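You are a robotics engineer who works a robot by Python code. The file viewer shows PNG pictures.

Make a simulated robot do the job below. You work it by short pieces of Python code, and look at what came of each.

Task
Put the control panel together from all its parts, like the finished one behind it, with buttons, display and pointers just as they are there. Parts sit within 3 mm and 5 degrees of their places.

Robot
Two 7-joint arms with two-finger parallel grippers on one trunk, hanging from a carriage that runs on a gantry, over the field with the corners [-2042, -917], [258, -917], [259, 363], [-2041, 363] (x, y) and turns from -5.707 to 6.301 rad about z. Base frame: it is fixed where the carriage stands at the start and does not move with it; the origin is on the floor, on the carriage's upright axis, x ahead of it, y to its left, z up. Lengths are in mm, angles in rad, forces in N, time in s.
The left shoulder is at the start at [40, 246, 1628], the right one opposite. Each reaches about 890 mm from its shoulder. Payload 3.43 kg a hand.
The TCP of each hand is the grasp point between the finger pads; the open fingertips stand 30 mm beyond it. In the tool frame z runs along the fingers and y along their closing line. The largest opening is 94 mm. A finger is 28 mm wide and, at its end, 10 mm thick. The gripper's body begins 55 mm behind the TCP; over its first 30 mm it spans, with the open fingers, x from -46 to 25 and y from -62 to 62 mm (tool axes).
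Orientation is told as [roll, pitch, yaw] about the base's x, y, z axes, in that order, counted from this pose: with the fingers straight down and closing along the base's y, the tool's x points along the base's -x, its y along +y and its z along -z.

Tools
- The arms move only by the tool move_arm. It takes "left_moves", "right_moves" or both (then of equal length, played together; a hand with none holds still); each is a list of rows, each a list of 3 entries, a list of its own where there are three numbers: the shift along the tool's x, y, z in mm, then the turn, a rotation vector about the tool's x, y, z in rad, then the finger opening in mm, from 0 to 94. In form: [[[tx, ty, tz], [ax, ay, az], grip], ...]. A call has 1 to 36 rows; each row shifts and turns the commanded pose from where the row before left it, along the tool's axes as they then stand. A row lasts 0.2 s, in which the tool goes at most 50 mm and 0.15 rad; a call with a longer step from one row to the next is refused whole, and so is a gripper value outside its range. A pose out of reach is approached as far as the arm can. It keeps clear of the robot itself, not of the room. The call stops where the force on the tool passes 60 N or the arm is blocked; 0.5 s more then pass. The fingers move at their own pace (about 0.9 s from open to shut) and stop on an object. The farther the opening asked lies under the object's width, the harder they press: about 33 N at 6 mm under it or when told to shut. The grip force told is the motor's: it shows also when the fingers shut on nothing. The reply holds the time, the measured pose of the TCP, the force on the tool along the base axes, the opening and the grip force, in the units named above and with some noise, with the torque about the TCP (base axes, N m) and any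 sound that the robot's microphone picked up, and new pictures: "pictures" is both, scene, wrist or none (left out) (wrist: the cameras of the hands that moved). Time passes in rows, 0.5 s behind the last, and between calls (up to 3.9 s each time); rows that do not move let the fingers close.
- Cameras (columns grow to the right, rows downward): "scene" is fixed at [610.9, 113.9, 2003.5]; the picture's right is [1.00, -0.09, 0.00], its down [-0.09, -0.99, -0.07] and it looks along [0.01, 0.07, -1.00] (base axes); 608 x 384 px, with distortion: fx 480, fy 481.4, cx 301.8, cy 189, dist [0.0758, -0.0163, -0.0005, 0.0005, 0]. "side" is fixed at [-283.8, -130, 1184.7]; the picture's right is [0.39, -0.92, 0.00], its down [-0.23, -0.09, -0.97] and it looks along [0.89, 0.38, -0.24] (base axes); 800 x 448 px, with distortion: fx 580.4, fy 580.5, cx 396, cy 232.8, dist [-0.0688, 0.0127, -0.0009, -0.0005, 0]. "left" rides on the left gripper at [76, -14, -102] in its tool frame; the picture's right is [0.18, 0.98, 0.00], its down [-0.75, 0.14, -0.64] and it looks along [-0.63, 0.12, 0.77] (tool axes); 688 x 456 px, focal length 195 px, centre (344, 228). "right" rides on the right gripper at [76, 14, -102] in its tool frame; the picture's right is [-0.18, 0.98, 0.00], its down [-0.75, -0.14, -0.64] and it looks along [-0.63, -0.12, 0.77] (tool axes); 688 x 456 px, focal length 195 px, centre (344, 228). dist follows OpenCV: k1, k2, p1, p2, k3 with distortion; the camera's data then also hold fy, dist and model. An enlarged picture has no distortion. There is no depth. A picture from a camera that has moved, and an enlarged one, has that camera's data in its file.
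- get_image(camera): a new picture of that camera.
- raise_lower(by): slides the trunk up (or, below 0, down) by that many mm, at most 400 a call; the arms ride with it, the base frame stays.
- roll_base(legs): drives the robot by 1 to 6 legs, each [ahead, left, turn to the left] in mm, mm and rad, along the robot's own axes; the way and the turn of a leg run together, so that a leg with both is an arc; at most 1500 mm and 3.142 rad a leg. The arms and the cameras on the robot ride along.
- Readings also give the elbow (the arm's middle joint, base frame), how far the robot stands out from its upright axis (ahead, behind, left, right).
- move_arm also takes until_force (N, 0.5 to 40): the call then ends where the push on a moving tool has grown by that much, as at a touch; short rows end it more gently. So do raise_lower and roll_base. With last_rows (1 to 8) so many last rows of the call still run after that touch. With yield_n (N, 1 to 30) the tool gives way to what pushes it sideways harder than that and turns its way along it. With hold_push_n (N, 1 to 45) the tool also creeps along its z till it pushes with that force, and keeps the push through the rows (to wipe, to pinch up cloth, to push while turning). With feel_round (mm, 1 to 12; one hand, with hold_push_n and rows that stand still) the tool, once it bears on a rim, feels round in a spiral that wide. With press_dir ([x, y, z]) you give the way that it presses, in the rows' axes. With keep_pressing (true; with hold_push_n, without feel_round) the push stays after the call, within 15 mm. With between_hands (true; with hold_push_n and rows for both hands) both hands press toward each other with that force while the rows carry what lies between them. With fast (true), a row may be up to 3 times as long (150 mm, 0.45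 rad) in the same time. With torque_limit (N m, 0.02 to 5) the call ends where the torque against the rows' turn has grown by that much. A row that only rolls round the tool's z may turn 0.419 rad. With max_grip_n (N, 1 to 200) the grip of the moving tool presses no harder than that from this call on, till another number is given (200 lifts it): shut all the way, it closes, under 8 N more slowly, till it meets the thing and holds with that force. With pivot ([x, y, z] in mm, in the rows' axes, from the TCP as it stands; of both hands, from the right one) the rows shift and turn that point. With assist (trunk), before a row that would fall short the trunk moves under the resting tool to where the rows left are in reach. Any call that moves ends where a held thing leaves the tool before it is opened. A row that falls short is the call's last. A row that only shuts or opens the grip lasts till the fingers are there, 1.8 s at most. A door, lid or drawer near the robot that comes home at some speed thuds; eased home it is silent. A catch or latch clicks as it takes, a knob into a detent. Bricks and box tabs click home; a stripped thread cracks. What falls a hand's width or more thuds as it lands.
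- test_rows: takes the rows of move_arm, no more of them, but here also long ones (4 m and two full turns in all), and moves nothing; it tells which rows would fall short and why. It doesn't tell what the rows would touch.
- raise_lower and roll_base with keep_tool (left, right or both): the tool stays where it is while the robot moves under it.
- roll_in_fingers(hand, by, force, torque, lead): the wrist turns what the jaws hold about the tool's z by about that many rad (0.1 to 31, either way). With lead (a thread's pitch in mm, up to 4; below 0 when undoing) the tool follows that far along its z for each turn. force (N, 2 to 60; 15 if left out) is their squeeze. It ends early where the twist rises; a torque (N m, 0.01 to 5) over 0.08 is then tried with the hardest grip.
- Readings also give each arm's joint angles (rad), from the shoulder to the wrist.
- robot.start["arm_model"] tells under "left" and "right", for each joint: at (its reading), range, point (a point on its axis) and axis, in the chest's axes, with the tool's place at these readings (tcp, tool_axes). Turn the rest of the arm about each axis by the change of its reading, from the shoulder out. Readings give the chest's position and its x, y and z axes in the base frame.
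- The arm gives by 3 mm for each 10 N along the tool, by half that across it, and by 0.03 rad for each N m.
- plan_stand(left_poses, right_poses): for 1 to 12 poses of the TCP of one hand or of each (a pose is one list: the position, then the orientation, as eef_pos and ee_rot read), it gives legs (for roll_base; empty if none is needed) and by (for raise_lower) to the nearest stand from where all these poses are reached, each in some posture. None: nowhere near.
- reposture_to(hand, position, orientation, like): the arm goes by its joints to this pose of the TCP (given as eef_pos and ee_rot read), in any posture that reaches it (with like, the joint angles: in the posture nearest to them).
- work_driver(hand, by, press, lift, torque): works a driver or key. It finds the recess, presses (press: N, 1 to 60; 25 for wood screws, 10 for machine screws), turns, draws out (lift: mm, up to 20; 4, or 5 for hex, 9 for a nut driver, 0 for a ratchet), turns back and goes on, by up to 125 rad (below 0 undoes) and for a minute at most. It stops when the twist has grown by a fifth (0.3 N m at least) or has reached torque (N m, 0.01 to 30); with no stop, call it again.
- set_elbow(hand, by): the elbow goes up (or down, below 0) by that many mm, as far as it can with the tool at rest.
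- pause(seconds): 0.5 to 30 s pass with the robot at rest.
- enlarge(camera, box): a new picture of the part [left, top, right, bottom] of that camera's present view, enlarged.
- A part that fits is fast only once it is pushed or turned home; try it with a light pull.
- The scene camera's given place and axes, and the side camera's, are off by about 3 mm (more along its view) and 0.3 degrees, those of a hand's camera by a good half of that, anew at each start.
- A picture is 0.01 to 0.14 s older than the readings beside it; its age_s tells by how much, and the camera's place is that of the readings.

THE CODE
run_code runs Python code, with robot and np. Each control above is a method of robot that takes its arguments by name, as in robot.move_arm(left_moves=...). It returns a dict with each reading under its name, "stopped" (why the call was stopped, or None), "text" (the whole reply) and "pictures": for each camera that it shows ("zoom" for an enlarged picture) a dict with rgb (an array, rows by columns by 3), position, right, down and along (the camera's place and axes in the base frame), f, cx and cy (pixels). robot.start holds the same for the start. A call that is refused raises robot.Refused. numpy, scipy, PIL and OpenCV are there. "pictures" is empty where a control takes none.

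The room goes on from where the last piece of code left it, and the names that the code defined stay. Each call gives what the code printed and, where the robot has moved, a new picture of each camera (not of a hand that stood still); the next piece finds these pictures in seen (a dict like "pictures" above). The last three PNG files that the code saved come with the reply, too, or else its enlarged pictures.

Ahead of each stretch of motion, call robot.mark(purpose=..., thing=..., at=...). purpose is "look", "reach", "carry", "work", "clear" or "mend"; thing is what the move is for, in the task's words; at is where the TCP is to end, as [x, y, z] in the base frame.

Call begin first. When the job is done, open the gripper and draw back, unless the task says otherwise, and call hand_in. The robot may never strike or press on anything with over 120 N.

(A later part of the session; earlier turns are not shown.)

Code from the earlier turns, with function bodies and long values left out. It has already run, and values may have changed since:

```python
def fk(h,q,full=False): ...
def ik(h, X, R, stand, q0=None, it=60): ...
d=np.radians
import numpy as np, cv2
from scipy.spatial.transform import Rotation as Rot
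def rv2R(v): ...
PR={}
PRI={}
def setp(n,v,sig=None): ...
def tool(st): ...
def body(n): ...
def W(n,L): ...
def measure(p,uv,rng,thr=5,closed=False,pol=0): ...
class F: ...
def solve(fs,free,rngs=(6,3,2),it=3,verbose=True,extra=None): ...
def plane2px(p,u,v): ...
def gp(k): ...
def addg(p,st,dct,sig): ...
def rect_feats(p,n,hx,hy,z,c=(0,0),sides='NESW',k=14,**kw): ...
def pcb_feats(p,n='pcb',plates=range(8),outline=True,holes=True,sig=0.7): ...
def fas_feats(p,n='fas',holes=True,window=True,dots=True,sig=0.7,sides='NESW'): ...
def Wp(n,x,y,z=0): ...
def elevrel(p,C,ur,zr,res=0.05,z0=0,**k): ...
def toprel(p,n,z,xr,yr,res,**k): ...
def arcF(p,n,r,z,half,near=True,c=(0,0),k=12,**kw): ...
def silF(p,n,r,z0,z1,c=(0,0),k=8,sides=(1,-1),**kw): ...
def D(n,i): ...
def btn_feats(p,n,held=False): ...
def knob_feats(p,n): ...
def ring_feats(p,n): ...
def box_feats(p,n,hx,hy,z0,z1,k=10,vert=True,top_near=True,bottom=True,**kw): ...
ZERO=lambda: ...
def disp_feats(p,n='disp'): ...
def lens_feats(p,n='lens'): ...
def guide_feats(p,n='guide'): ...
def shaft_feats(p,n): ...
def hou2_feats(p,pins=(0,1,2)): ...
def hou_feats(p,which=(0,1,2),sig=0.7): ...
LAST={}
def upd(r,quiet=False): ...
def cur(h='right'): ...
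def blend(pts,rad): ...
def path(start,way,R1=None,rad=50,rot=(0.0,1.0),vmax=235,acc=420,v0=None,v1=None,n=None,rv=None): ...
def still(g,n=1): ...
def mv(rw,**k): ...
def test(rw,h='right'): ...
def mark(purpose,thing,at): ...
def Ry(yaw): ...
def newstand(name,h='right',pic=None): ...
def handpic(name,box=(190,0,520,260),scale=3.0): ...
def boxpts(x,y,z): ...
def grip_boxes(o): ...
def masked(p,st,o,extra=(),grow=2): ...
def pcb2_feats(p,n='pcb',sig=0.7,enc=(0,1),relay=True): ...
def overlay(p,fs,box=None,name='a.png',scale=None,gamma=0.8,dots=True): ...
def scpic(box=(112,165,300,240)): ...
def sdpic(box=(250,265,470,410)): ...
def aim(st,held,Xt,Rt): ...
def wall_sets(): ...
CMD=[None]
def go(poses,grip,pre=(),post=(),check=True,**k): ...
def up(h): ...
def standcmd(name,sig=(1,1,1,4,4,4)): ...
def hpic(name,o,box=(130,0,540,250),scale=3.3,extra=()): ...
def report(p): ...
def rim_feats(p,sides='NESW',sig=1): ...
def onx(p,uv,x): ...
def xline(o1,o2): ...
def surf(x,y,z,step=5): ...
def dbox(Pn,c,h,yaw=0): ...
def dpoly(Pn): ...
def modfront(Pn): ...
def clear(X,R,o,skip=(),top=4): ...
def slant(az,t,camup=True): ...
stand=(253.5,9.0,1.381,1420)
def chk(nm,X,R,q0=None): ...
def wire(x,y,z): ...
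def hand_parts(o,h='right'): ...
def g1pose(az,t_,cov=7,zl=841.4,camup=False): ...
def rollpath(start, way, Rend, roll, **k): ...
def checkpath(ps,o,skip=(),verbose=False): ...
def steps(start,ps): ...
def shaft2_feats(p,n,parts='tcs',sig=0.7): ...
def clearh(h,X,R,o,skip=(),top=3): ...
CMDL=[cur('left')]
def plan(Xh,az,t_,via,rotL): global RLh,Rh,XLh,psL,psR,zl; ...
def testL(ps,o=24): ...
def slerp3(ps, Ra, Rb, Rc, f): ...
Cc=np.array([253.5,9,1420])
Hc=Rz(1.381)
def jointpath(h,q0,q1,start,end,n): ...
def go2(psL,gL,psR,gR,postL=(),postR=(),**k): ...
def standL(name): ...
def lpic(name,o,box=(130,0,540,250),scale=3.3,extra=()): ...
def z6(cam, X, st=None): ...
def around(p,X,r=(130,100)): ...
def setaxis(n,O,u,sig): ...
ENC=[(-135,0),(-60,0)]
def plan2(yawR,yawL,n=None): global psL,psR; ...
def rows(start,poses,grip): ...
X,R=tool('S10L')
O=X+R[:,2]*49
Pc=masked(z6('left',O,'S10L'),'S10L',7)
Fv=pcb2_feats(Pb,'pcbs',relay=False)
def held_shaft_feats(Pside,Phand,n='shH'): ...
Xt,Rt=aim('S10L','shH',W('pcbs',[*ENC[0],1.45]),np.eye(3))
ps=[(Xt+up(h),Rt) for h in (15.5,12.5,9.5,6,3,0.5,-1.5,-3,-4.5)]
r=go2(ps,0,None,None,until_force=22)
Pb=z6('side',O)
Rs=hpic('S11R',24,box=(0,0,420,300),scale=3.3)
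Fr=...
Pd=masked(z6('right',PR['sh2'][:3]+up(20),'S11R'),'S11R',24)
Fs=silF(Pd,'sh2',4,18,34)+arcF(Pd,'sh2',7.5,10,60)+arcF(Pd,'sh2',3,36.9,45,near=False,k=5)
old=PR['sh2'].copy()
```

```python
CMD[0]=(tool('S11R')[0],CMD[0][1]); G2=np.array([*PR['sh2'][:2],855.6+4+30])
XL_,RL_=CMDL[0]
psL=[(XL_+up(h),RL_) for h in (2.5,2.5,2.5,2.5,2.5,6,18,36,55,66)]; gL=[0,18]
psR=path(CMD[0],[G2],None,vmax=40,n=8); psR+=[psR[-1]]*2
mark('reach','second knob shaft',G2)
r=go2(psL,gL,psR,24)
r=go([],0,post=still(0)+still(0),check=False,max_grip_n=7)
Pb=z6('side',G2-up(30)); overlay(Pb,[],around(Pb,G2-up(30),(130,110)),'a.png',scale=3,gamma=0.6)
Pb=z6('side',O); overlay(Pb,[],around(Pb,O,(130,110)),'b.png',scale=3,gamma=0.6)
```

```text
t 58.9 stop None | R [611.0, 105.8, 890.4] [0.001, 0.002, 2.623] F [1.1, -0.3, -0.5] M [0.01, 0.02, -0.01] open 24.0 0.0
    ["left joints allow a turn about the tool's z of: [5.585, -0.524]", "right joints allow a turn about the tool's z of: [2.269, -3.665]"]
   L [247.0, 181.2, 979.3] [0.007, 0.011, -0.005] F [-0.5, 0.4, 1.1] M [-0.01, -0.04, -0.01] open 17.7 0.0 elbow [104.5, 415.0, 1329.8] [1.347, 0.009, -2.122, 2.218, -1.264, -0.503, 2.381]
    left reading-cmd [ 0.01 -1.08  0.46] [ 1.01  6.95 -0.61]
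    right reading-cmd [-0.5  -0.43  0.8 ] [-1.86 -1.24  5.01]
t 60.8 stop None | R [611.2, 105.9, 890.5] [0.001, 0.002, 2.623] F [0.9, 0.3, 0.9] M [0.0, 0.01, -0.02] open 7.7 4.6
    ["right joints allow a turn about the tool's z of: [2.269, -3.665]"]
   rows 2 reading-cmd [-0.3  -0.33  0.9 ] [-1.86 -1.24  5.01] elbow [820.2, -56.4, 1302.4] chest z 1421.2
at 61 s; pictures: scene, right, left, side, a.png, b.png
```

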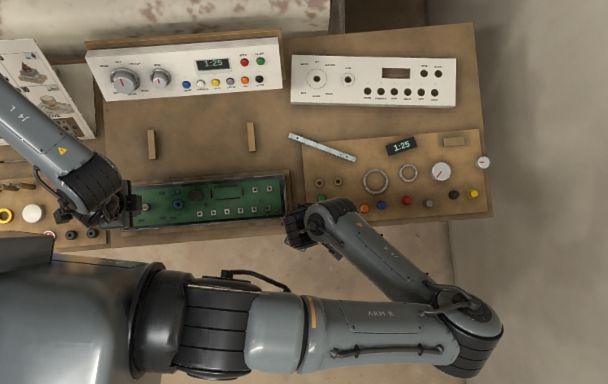

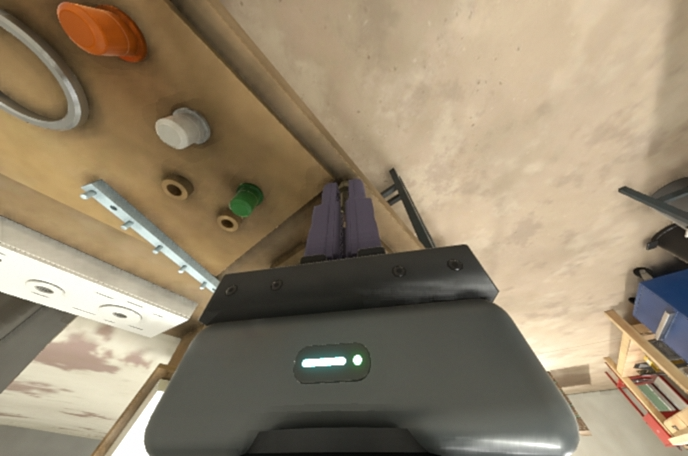

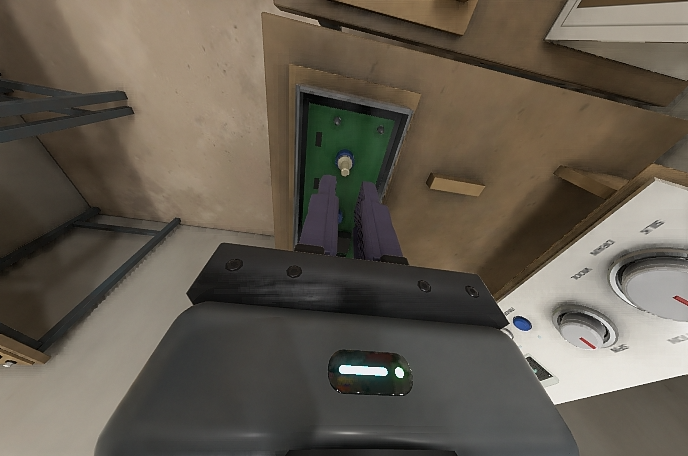

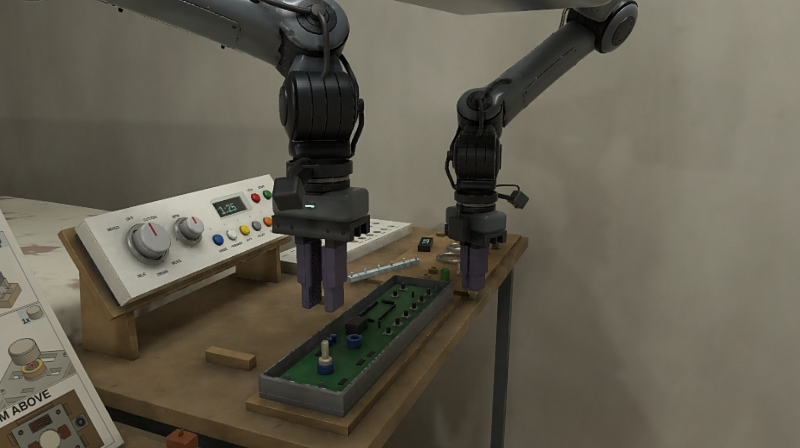

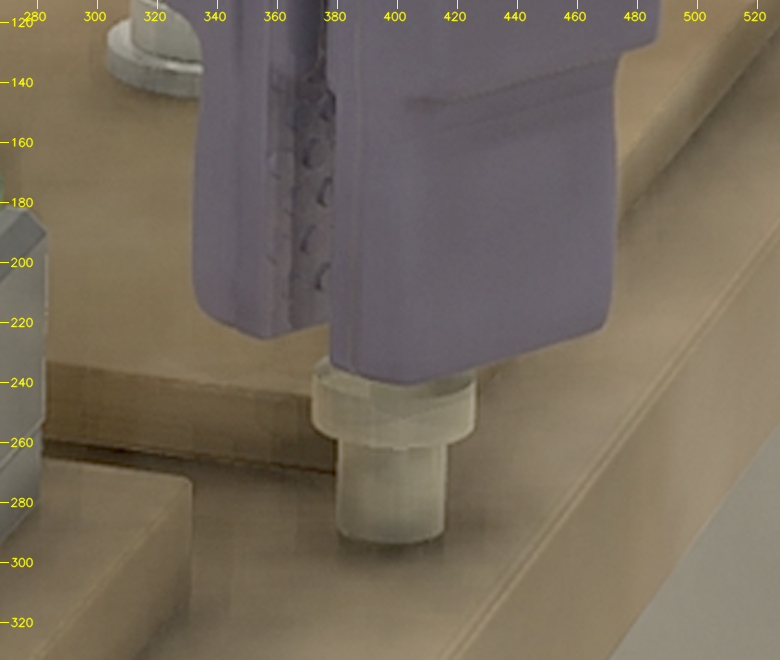

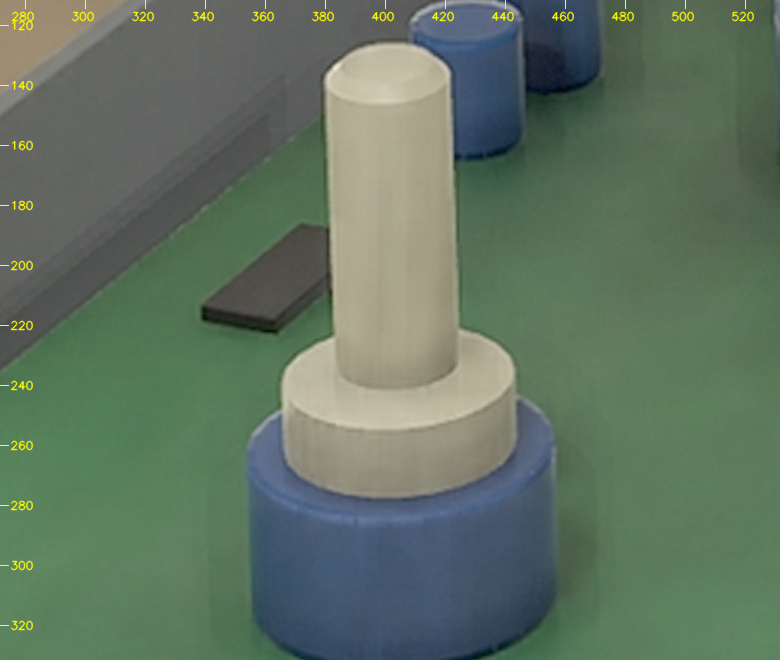

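```python
XL_,RL_=CMDL[0]; qL=np.array(LAST['left_joint angles'])
for end,yaw in [((20,380,1080),0),((20,380,1080),40),((0,330,1040),0),((0,330,1040),-30),((60,330,1030),0)]:
    psL=path(CMDL[0],[[170,270,1020],end],Ry(d(yaw)),rad=80)
    q=qL
    for X_,R_ in psL: q,e,m_,p=ik('left',X_,R_,stand,q,it=12)
    print(end,yaw,len(psL),testL(psL,18),q,round(e,1),p[3].round(),min([clearh('left',X_,R_,18,top=1)[0] for X_,R_ in psL]))
```

```text
(20, 380, 1080) 0 11 every row is in reach [ 1.83  1.13 -2.17  2.33 -1.23 -0.17  1.33] 0.0 [-239.  315. 1446.] (71.1, 'fingers', 'housing')
(20, 380, 1080) 40 11 every row is in reach [ 1.81  1.13 -2.15  2.33 -1.24 -0.17  2.03] 0.0 [-239.  314. 1443.] (71.1, 'fingers', 'housing')
(0, 330, 1040) 0 11 every row is in reach [ 1.68  1.23 -2.19  2.4  -1.18 -0.35  1.28] 0.0 [-260.  289. 1416.] (71.3, 'fingers', 'housing')
(0, 330, 1040) -30 11 every row is in reach [ 1.69  1.23 -2.21  2.4  -1.17 -0.35  0.76] 0.0 [-260.  289. 1418.] (71.3, 'fingers', 'housing')
(60, 330, 1030) 0 10 every row is in reach [ 1.64  0.96 -2.19  2.38 -1.13 -0.36  1.51] 0.0 [-198.  357. 1417.] (71.1, 'fingers', 'housing')
at 61 s; pictures: scene, side
```

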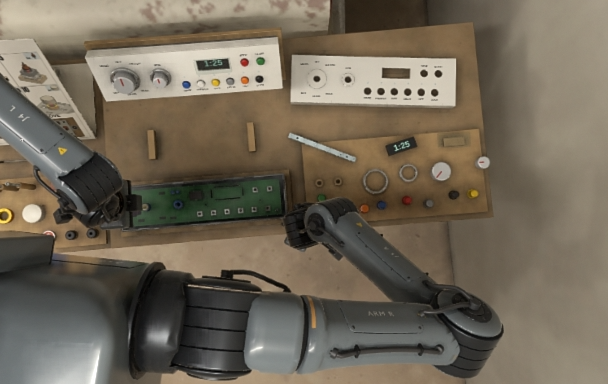

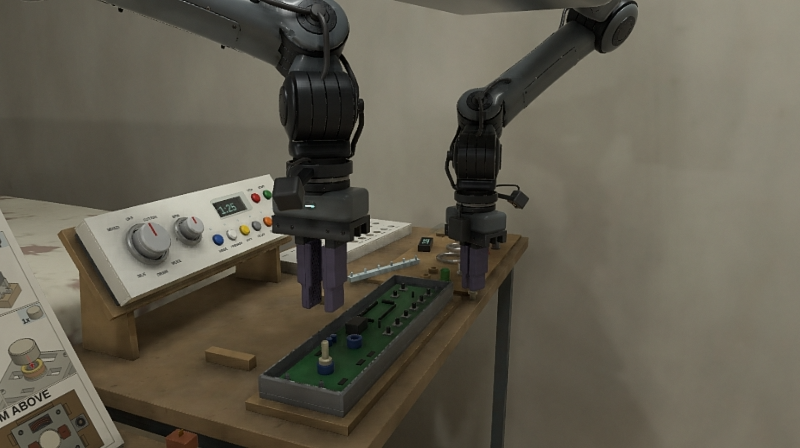

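```python
H2=W('pcbs',[*ENC[1],1.45+17+49]); X,R=CMD[0]
psR=path(CMD[0],[X+up(75),[H2[0],H2[1],H2[2]+32],H2],None,rad=[40,22],v0=(8,50),v1=(6,40)); n=len(psR)
psL=path(CMDL[0],[[170,270,1020],(60,330,1030)],Ry(d(-20)),rad=80); psL+=[psL[-1]]*(n-len(psL))
print(n,[np.round(p[0]) for p in psR])
mark('carry','second knob shaft',H2-up(17))
r=go2(psL,18,psR,0,max_grip_n=14); print(r['right_elbow'],r['right_joint angles'])
```

```text
14 [array([612., 106., 897.]), array([612., 106., 914.]), array([610., 107., 941.]), array([597., 110., 958.]), array([574., 116., 965.]), array([536., 126., 965.]), array([491., 138., 966.]), array([445., 150., 966.]), array([400., 162., 966.]), array([363., 172., 967.]), array([336., 179., 966.]), array([324., 182., 953.]), array([323., 182., 940.]), array([323., 182., 935.])]
t 64.4 stop None | R [324.3, 182.4, 936.2] [0.006, 0.001, 2.62] F [-0.3, 0.9, 0.4] M [-0.01, 0.0, 0.02] open 7.0 13.9
    ["left joints allow a turn about the tool's z of: [4.189, -1.745]", "right joints allow a turn about the tool's z of: [0.698, -5.585]"]
   L [59.8, 329.7, 1029.9] [-0.003, 0.004, -0.344] F [-0.8, 0.2, -0.8] M [0.02, 0.03, 0.02] open 17.7 0.0 elbow [-198.0, 352.4, 1408.9] [1.607, 0.969, -2.14, 2.379, -1.169, -0.361, 1.178]
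    left reading-cmd [-0.2 -0.3 -0.1] [-1.46  4.78  5.07]
    right reading-cmd [1.48 0.08 1.33] [-5.7   2.13  2.  ]
[570.4, 309.1, 1290.8] [1.234, 0.096, -2.122, 2.094, -1.215, -0.572, 2.316]
at 64 s; pictures: scene, right, left, side
```

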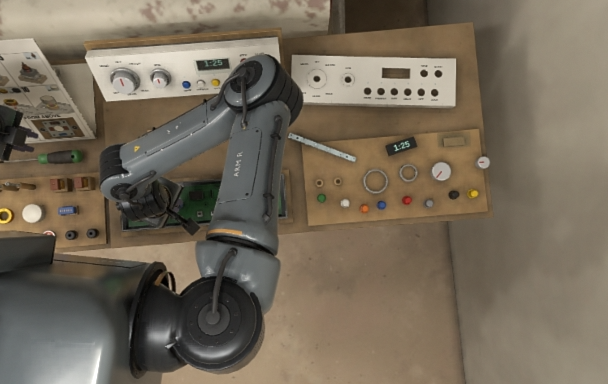

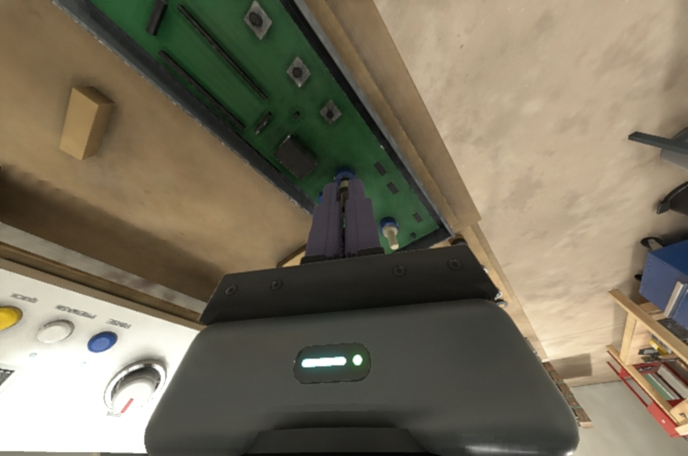

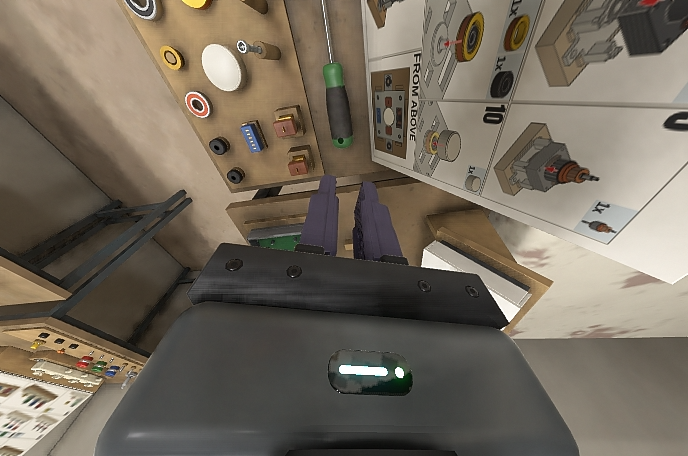

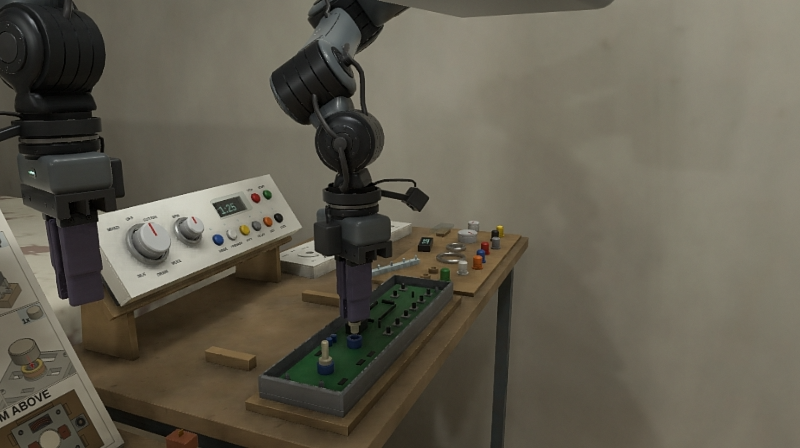

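```python
def board_hand_feats(p,plates=range(8),enc=(0,1),relay=True):
    return pcb_feats(p,'pcbs',holes=False,plates=plates)+pcb2_feats(p,'pcbs',enc=enc,relay=relay)
Rt_=hpic('S12R',7,box=(150,0,480,260),scale=4,extra=wall_sets()*0)
SDg2=masked(sdpic((255,270,465,405)),'S12R',7,extra=wall_sets()[:2])
Fq=board_hand_feats(Rt_)+rim_feats(Rt_)+pcb_feats(SDg2,'pcbs',holes=False)+pcb2_feats(SDg2,'pcbs')
PRI['pcbs']=(PR['pcbs'].copy(),np.array([.4,.4,.05,2]))
sd=solve(Fq,['S12R','pcbs'],rngs=(8,5,3,2),it=2); report(Rt_)
X,R=tool('S12R'); O=X+R[:,2]*49
setp('shH',[*O,0,0,0],[2,2,2,0.001,20,20])
Pb=masked(z6('side',O),'S12R',7); Pc=masked(z6('right',O,'S12R'),'S12R',7)
Fs=held_shaft_feats(Pb,Pc)[:-1]
sd=solve(Fs,['shH'],rngs=(5,3,2),it=2)
print('stub end - socket',W('shH',[0,0,-1.2])-W('pcbs',[*ENC[1],11.45]),'in tool',R.T@(body('shH')[0]-X),R.T@body('shH')[1][:,2])
overlay(Rt_,Fq,None,'a.png',scale=0.8,gamma=0.6)
for p,nm in ((Pb,'b.png'),(Pc,'c.png')): overlay(p,Fs,around(p,O,(100,90)),nm,scale=4,gamma=0.6)
```

```text
n 440 median |r| 0.55 prior 9.6
  S12R [ 0.66 -0.85  1.53 -3.62  3.54  4.4 ] +- [0.09 0.08 0.05 1.23 0.6  0.34]
  pcbs [382.59 182.1  867.44   1.34] +- [0.07 0.03 0.03 0.2 ]
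true [323.48 181.47 936.4 ] | cmd-true [-0.66  0.85 -1.53] [ 3.6 -3.5 -4.4] | read-true [ 0.82  0.93 -0.2 ] [-2.1 -1.4 -2.4] | cam-true [ 1.91 -0.41  0.82] [-1.1 -0.9  0.3]
n 52 median |r| 0.51 prior 0.9
  shH [322.67 181.43 886.67   0.   -15.86   4.97] +- [0.05 0.06 0.05 0.   7.19 4.23]
stub end - socket [ 0.07 -0.61  6.58] in tool [-0.61  0.19 49.73] [-0.   -0.01 -1.  ]
at 64 s; pictures: a.png, b.png, c.png
```

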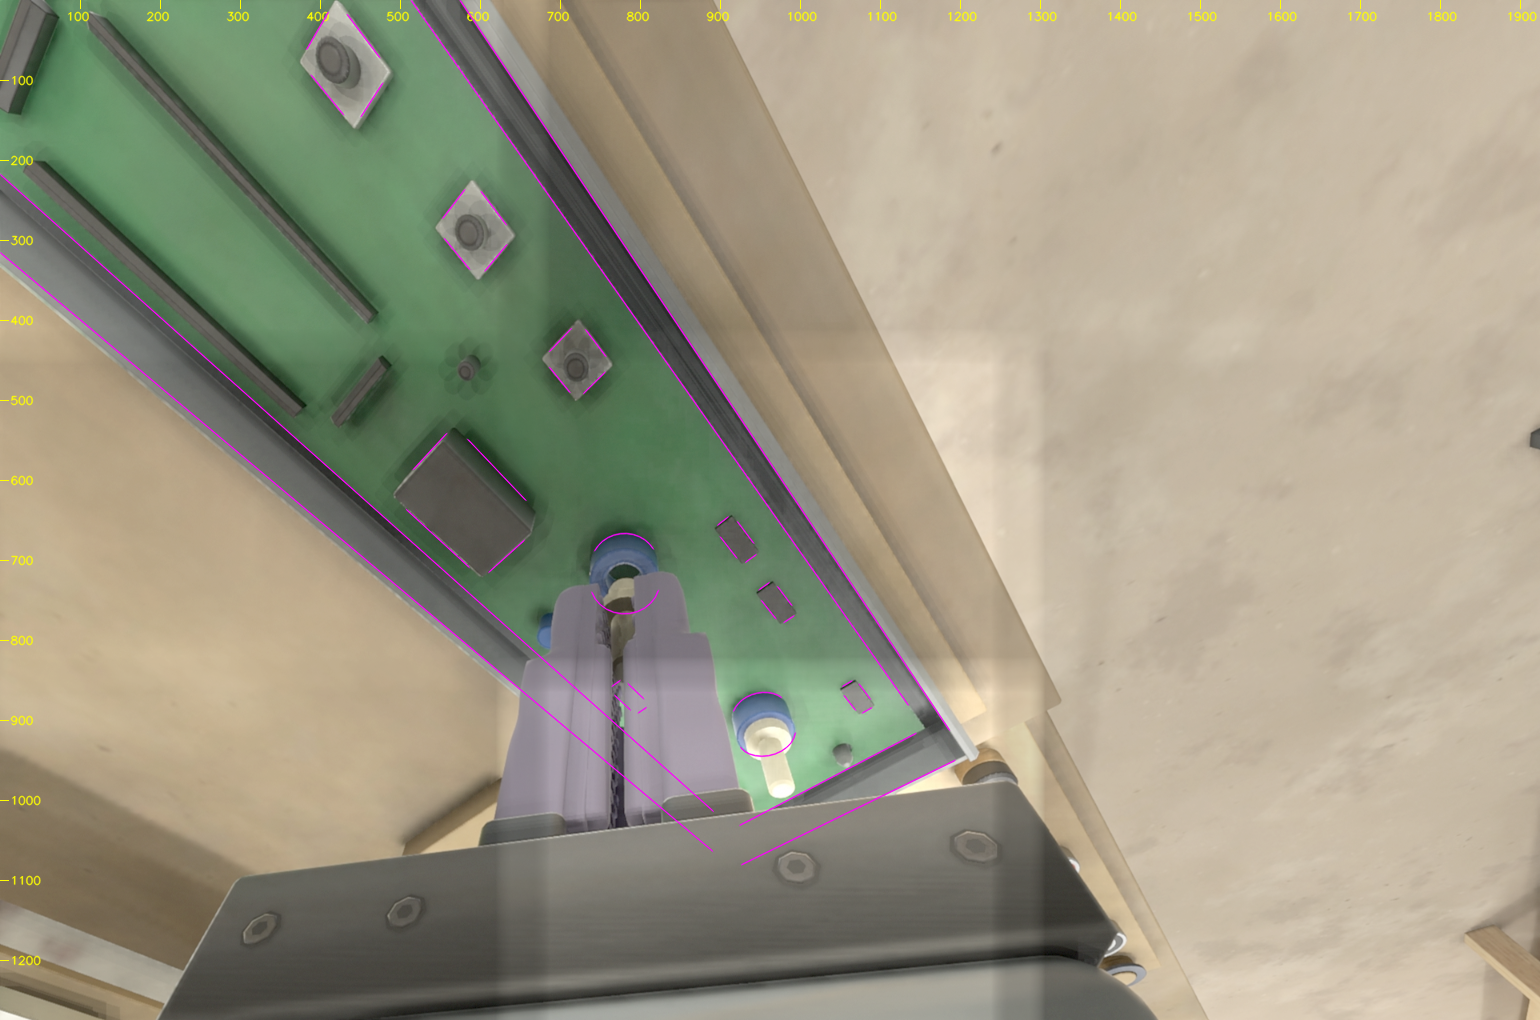

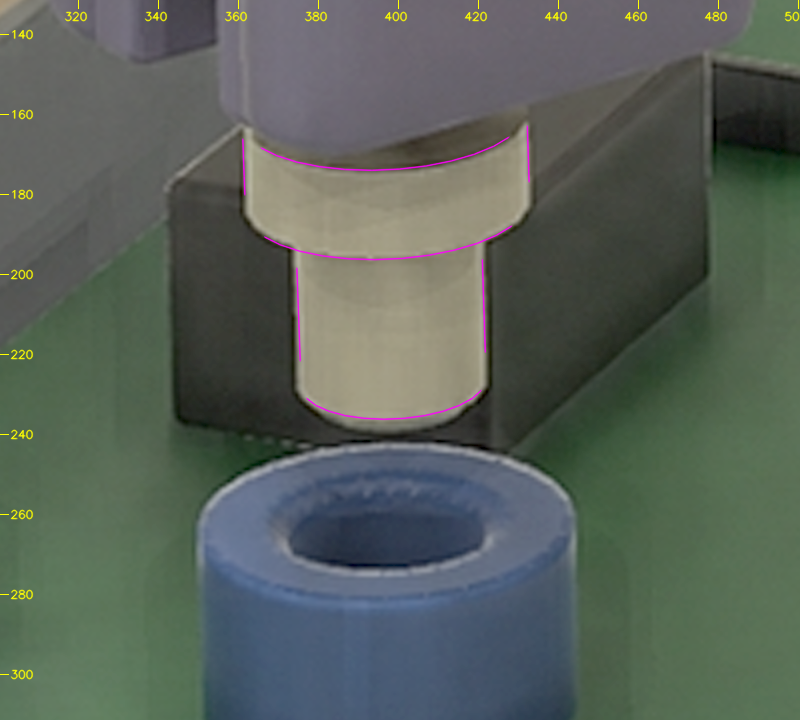

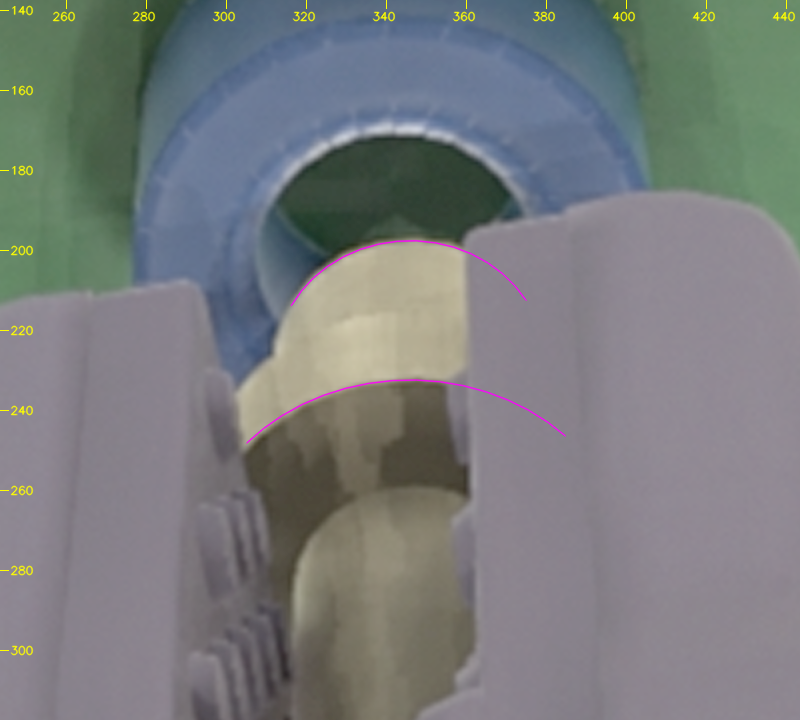

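```python
CMD[0]=(tool('S12R')[0],CMD[0][1])
Xt=CMD[0][0]+W('pcbs',[*ENC[1],1.45])-body('shH')[0]; Rt=CMD[0][1]
r=go([(Xt+up(h),Rt) for h in (15.5,12.5,9.5,6,3,0.5,-1.5,-3,-4)],0,until_force=22)
Pb=z6('side',O); overlay(Pb,[],around(Pb,O,(130,110)),'a.png',scale=3,gamma=0.6)
```

```text
t 66.7 stop None | R [324.1, 182.2, 918.6] [0.007, -0.001, 2.623] F [1.4, -1.2, 12.5] M [-0.02, -0.01, -0.02] open 7.1 14.0
    ["right joints allow a turn about the tool's z of: [0.873, -5.411]"]
   rows 9 reading-cmd [0.7  0.14 3.99] [-5.57  4.35  5.01] elbow [569.8, 303.8, 1277.7] chest z 1419.3
at 67 s; pictures: scene, right, side, a.png
```

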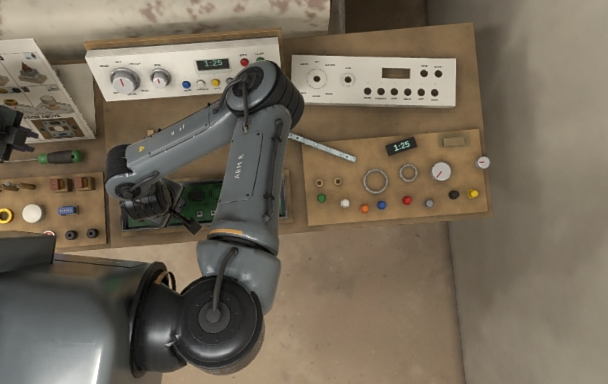

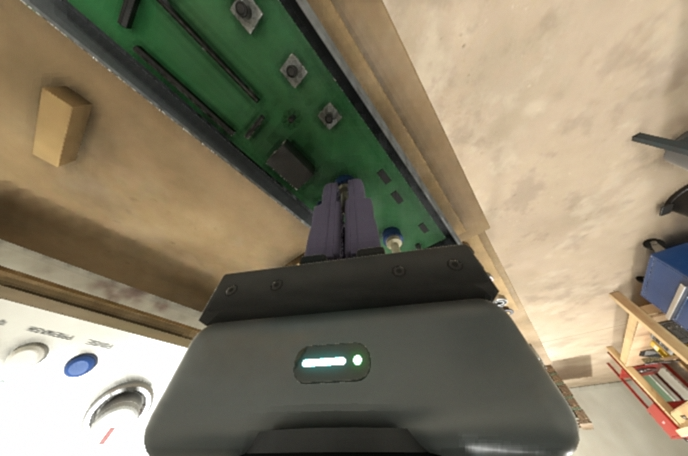

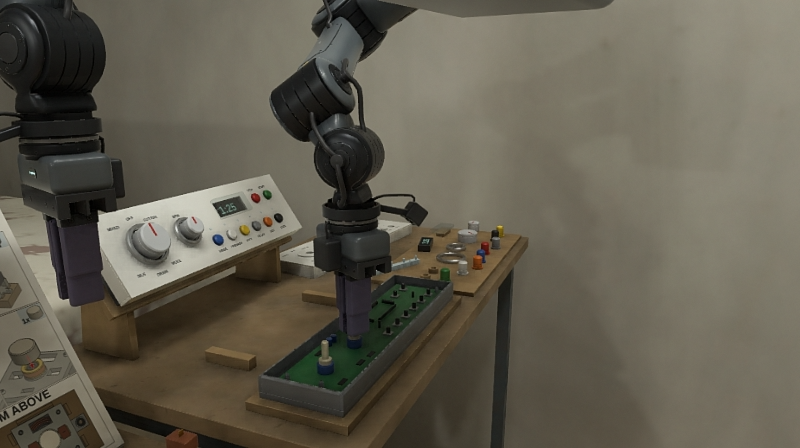

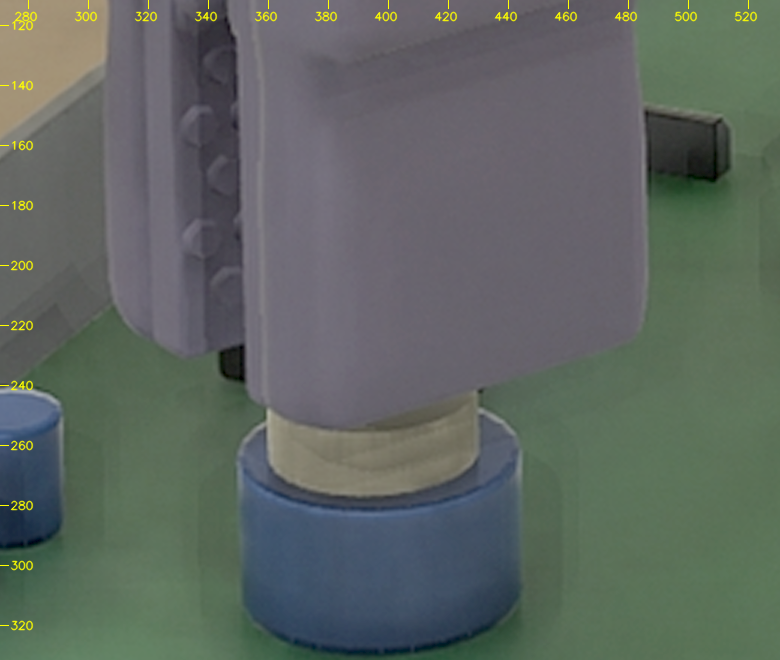

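```python
gy=PR['guide'][3]*1e-3; Rgd=Ry(gy+np.pi); Gg=W('guide',[0,0,5.7+30]); print(Gg)
X1=Xt+up(50); q1=ik('right',X1,Rt,stand,LAST['right_joint angles'],it=11)[0]
for q0 in ([-0.2,0.1,0.1,1.8,0.2,-1.6,-1.6],):
    qg,e,m_,p=ik('right',Gg+up(45),Rgd,stand,q0,it=40); print(qg,e,m_,p[3])
for a in np.linspace(0,1,11):
    x,Rq,p,_=fk('right',q1+(qg-q1)*a,True); X=Hc@x+Cc
    print(round(a,1),X.round(),(Hc@Rq)[:,2],(Hc@p[3]+Cc).round(),clearh('right',X,Hc@Rq,20,top=1))
ps=path((X1,Rt),[X1+[100,30,10],Gg+up(60),Gg+up(30)],Rgd); q=q1
for X_,R_ in ps: q,e,m_,p=ik('right',X_,R_,stand,q,it=11)
print(q,p[3])
```

```text
[672.37 292.61 883.55]
[-0.17 -0.    0.26  1.92  0.21 -1.76 -1.78] 3.165001945868286e-13 0.24260427176160637 [ 505.13  -25.36 1080.89]
0.0 [323. 182. 969.] [ 0. -0. -1.] [ 566.  317. 1308.] [(58.6, 'fingers', 'housing')]
0.1 [ 195.  189. 1016.] [-0.37  0.04 -0.93] [ 557.  302. 1269.] [(101.5, 'fingers', 'housing')]
0.2 [ 106.  227. 1093.] [-0.63  0.15 -0.76] [ 549.  282. 1232.] [(202.6, 'fingers', 'housing')]
0.3 [  70.  295. 1173.] [-0.75  0.33 -0.57] [ 542.  257. 1199.] [(208.4, 'fingers', 'sheet')]
0.4 [  90.  381. 1232.] [-0.71  0.54 -0.45] [ 536.  229. 1169.] [(181.1, 'fingers', 'sheet')]
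0.5 [ 159.  465. 1252.] [-0.55  0.72 -0.43] [ 530.  196. 1142.] [(161.4, 'fingers', 'sheet')]
0.6 [ 264.  524. 1226.] [-0.33  0.79 -0.52] [ 525.  159. 1119.] [(159.4, 'fingers', 'panel')]
0.7 [ 384.  541. 1163.] [-0.12  0.73 -0.67] [ 520.  117. 1100.] [(93.6, 'fingers', 'panel')]
0.8 [ 501.  504. 1078.] [ 0.02  0.54 -0.84] [ 516.   72. 1087.] [(11.9, 'fingers', 'panel')]
0.9 [600. 417. 994.] [ 0.06  0.27 -0.96] [ 511.   25. 1081.] [(-7.3, 'fingers', 'panel')]
1.0 [672. 293. 929.] [ 0. -0. -1.] [ 505.  -25. 1081.] [(26.1, 'fingers', 'tray')]
[ 1.4   1.05 -2.19  1.84 -0.84 -0.27  0.97] [ 813.4   131.36 1369.95]
at 67 s; pictures: none, as the robot has not moved
```

```python
Gg=W('guide',[0,0,4.6+30])
mark('clear','second knob shaft',Xt+up(45))
r=go([(Xt+up(-1.5),Rt),(Xt+up(0),Rt)],0,post=still(21),check=False)
mark('reach','light guide',Gg)
ps=path(CMD[0],[Xt+up(48),Gg+up(75),Gg+up(25)],Rgd,rad=[22,45],rot=(30,25),v0=(8,70))
print([np.round(p[0]) for p in ps])
r=go(ps,21)
mark('mend','elbow after the hand-over',Gg+up(25))
r=upd(robot.set_elbow(hand='right',by=-290)); print(r['right_elbow'],r['right_joint angles'],r['text'][-200:])
```

```text
t 67.6 stop None | R [324.0, 182.4, 918.6] [0.007, -0.001, 2.623] F [-1.0, -0.8, -0.1] M [0.01, -0.01, -0.01] open 20.8 0.2
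    ["right joints allow a turn about the tool's z of: [0.873, -5.411]"]
   rows 3 reading-cmd [ 0.6   0.34 -0.01] [-5.57  4.35  5.01] elbow [569.8, 303.8, 1277.7] chest z 1419.2
[array([323., 182., 926.]), array([323., 182., 947.]), array([332., 185., 963.]), array([355., 192., 966.]), array([393., 204., 965.]), array([436., 218., 964.]), array([479., 231., 963.]), array([522., 245., 961.]), array([566., 259., 960.]), array([606., 272., 959.]), array([637., 281., 958.]), array([659., 288., 949.]), array([671., 292., 929.]), array([672., 293., 913.]), array([672., 293., 907.])]
t 71.1 stop None | R [672.2, 293.3, 907.2] [0.003, -0.001, 2.7] F [0.3, -0.5, 0.1] M [0.05, 0.01, -0.01] open 20.8 0.1
    ["right joints allow a turn about the tool's z of: [2.094, -4.014]"]
   rows 15 reading-cmd [-0.17  0.69 -0.25] [-2.28  2.19  1.67] elbow [812.4, 129.2, 1359.8] chest z 1419.5
t 73.7 stop None | R [672.5, 293.4, 907.5] [0.003, -0.001, 2.7] F [0.3, 0.8, -0.7] M [0.0, 0.0, 0.03] open 20.8 0.1
    ['right hand out of reach, approached as far as the arm can: row 1']
[763.5, 23.1, 1201.2] [0.192, 0.876, -0.482, 1.716, -1.457, -0.702, 0.597] obot x, y, heading: [254.6, 10.4, 1.382]
stands out: [431.0, 94.0, 587.0, 580.0]
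chest position: [253.4, 8.9, 1419.7]
chest axes: [[0.1888, 0.982, 0.0], [-0.982, 0.1888, -0.0001], [-0.0001, 0.0, 1.0]]
at 74 s; pictures: scene, right, side
```

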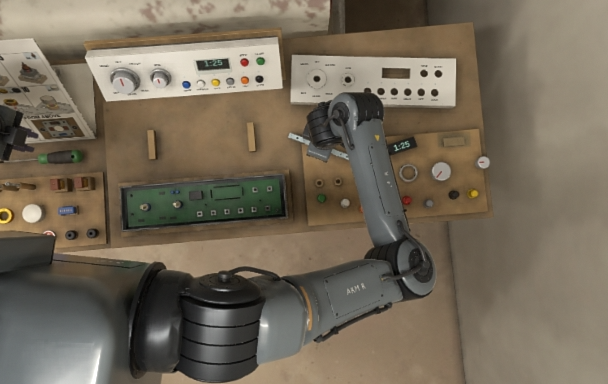

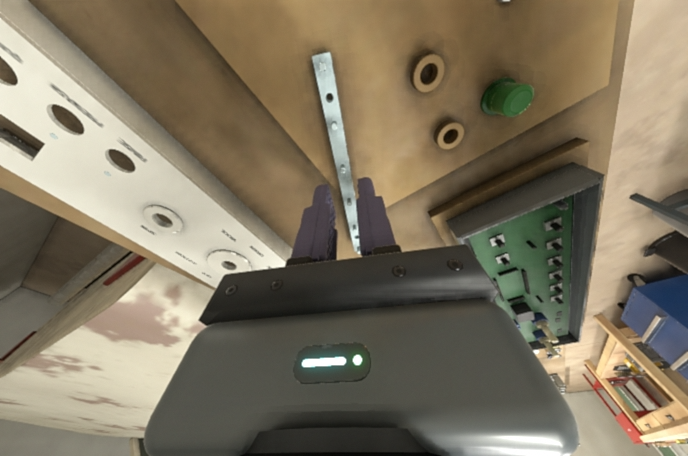

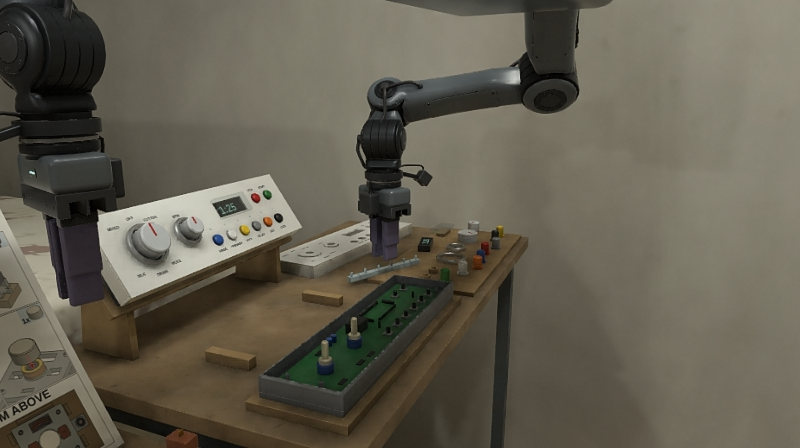

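```python
def jac(h,q):
    x,r_,p,a=fk(h,q,True); return x,r_,p,np.r_[np.cross(a,x-p).T/300,a.T]
def track(h,q,X,R,it=6):
    Xc=Hc.T@(np.array(X)-Cc); Rc=Hc.T@R; q=np.array(q,float)
    for k in range(it):
        x,r_,p,J=jac(h,q); e=np.r_[(Xc-x)/300,Rot.from_matrix(Rc@r_.T).as_rotvec()]
        q+=J.T@np.linalg.solve(J@J.T+1e-5*np.eye(6),e)
    return q
def manifold(q,X,R,steps_=160):
    out=[]; nprev=None
    for k in range(steps_):
        q=track('right',q,X,R,3); x,r_,p,J=jac('right',q); nv=np.linalg.svd(J)[2][-1]
        if nprev is None: 
            if (fk('right',q+nv*1e-3,True)[2][3]-p[3])[2]>0: nv=-nv
        elif nv@nprev<0: nv=-nv
        nprev=nv; out.append((q.copy(),Hc@p[3]+Cc)); q=q+nv*0.04
        if out[-1][1][0]<470 and out[-1][1][2]<1110: break
    return out
qn=np.array(LAST['right_joint angles'])
for nm,X,R in [('hover',Gg+up(25),Rgd),('grasp',Gg,Rgd),('display',[862,279,884],Ry(d(103))),('display hover',[862,279,905],Ry(d(103))),('yellow',[1020,152,910],Ry(d(90))),('fascia',[842,414,910],Ry(d(174)))]:
    q=qn.copy()
    for a in np.linspace(0,1,12): q=track('right',q,CMD[0][0]+(np.array(X)-CMD[0][0])*a,rv2R(Rot.from_matrix(R@CMD[0][1].T).as_rotvec()*a)@CMD[0][1])
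    M_=manifold(q,X,R); i=int(np.argmin([m[1][2] for m in M_])); 
    print(nm,'start',q,'min J5 till lowest',round(min(m[0][4] for m in M_[:i+1]),2),'lowest',M_[i][0],M_[i][1].round())
```

```text
hover start [ 0.19  0.88 -0.48  1.72 -1.45 -0.7   0.6 ] min J5 till lowest -2.39 lowest [ 0.17  0.21  0.32  1.5  -2.39 -1.36  0.72] [ 599.   70. 1101.]
grasp start [ 0.17  0.86 -0.5   1.66 -1.37 -0.72  0.51] min J5 till lowest -2.12 lowest [ 0.12  0.17  0.4   1.46 -2.12 -1.44  0.39] [ 585.   56. 1094.]
display start [ 0.17  0.95 -0.26  1.21 -1.28 -0.54  0.85] min J5 till lowest -1.48 lowest [ 0.14  0.12  0.71  1.43  0.01 -1.61 -1.15] [ 575.   58. 1092.]
display hover start [ 0.17  0.99 -0.25  1.27 -1.34 -0.53  0.91] min J5 till lowest -1.68 lowest [ 0.13  0.12  0.71  1.49  0.01 -1.66 -1.15] [ 575.   57. 1092.]
yellow start [ 0.09  1.15 -0.19  0.8  -1.21 -0.24  0.63] min J5 till lowest -1.32 lowest [ 0.22  0.4   1.05  1.12  0.01 -1.58 -1.3 ] [ 673.   52. 1130.]
fascia start [ 0.73  0.76 -0.63  0.78 -1.31 -0.58 -0.42] min J5 till lowest -1.33 lowest [ 0.39  0.2   0.46  1.15  0.   -1.58 -2.16] [ 612.  135. 1127.]
at 74 s; pictures: none, as the robot has not moved
```

```python
Ru=hpic('S13R',21,box=(20,20,620,300),scale=3.3)
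Fu=guide_feats(Ru)+fas_feats(Ru,dots=False,window=False)+btn_feats(Ru,'green')+pcb_feats(Ru,'pcbs',holes=False,outline=False,plates=(4,5,6,7))+rim_feats(Ru,'NS')
sd=solve(Fu,['S13R'],rngs=(8,5,3,2),it=2); report(Ru)
old=PR['guide'].copy(); sd=solve(guide_feats(Ru),[('guide',(0,1,3))],rngs=(2,2),it=2); print(PR['guide']-old)
overlay(Ru,Fu,None,'a.png',scale=0.7)
```

```text
n 245 median |r| 0.49 prior 5.7
  S13R [-0.38  1.21 -1.05 -1.63  1.43  2.12] +- [0.03 0.03 0.03 0.33 0.31 0.17]
true [671.99 293.82 906.4 ] | cmd-true [ 0.38 -1.21  1.05] [ 1.6 -1.4 -2.1] | read-true [ 0.51 -0.42  1.1 ] [-0.7  0.8 -0.5] | cam-true [ 1.36  0.2  -0.36] [-0.4  0.7 -0.3]
n 83 median |r| 0.45 prior 0.0
  guide [ 672.38  292.62  847.85 -443.55] +- [0.03 0.03 0.57]
[ 0.    0.01  0.   -0.28]
at 74 s; pictures: a.png
```

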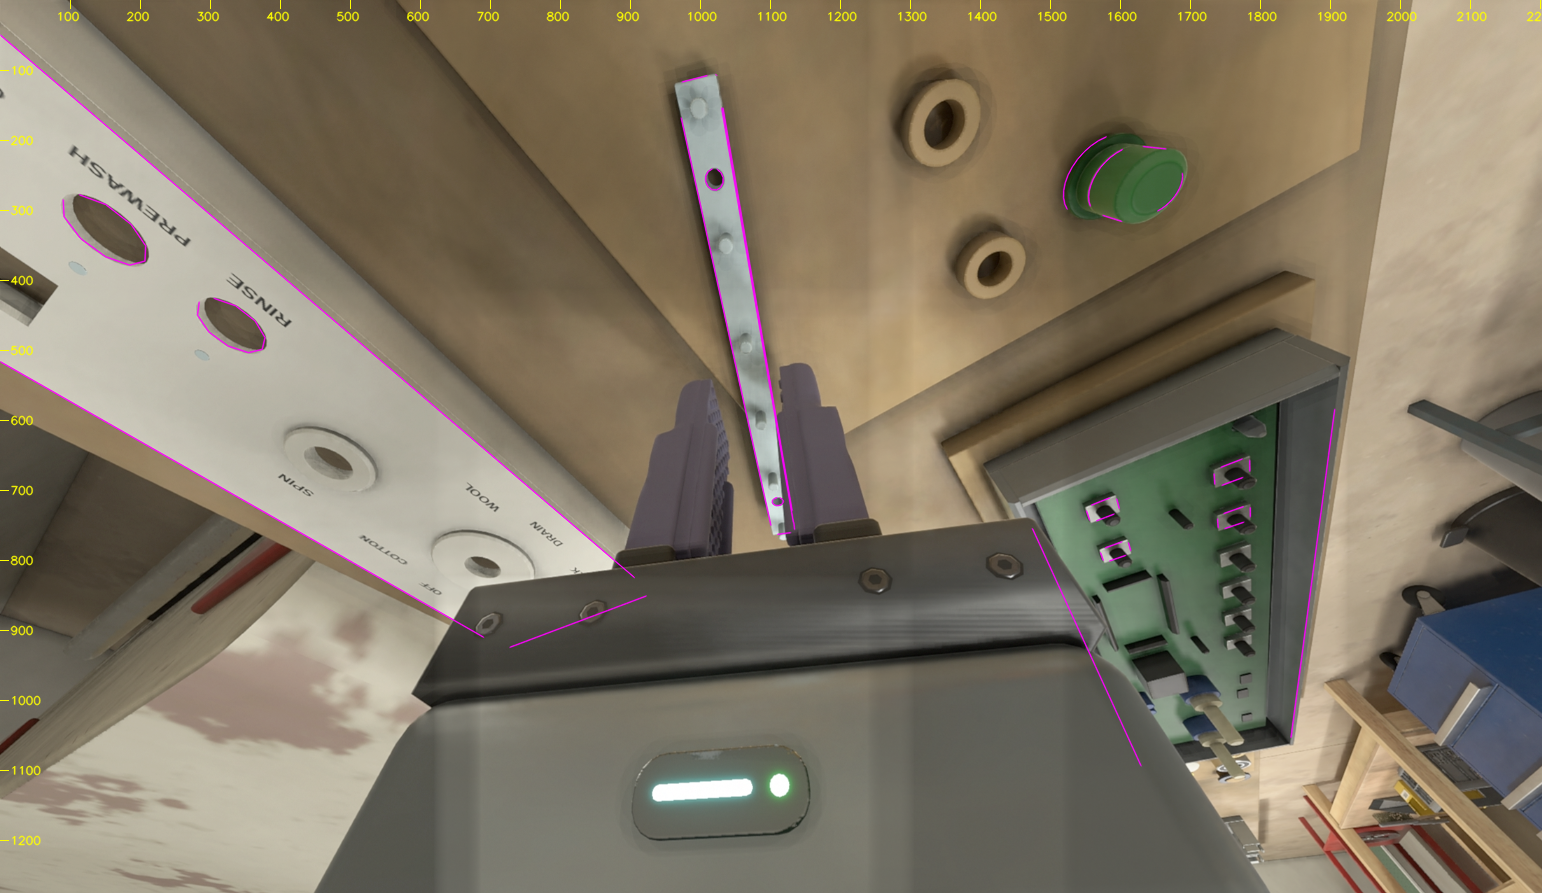

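```python
CMD[0]=tool('S13R'); Rgd=Ry(PR['guide'][3]*1e-3+np.pi); Gg=W('guide',[0,0,4.6+30])
mark('reach','light guide',Gg)
r=go(path(CMD[0],[Gg],Rgd,vmax=45,rot=(0,0.5)),21,post=still(21)+still(0),max_grip_n=14)
assert 9<r['right_opening']<12
Hg=W('pcbs',[68,-6,14+34.6]); Rp=Ry(PR['pcbs'][3]*1e-3+np.pi)
mark('carry','light guide',Hg-up(14))
ps=path(CMD[0],[Gg+up(60),[Hg[0],Hg[1],Gg[2]+60],Hg],Rp,rad=[35,18],rot=(25,20),v0=(6,40),v1=(6,40),vmax=200)
r=go(ps,0); print(r['right_joint angles'])
```

```text
t 76.0 stop None | R [672.6, 291.9, 882.5] [0.003, -0.001, 2.7] F [-0.5, 0.3, 0.5] M [0.02, 0.02, 0.0] open 10.0 12.4
    ["right joints allow a turn about the tool's z of: [2.443, -3.665]"]
   rows 6 reading-cmd [ 0.22 -0.72  0.05] [-2.28  2.19  1.96] elbow [770.9, 27.8, 1210.2] chest z 1420.0
t 79.1 stop None | R [450.8, 175.4, 916.1] [0.004, 0.001, 3.14] F [0.4, -0.3, 0.2] M [0.0, 0.02, 0.01] open 10.0 12.3
    ["right joints allow a turn about the tool's z of: [1.745, -4.363]"]
   rows 13 reading-cmd [ 0.2  -0.79  0.06] [-4.   -1.   -2.94] elbow [733.5, 195.6, 1261.3] chest z 1419.6
[1.012, 0.674, -1.95, 2.187, -1.194, -0.768, 1.26]
at 79 s; pictures: scene, right, side
```

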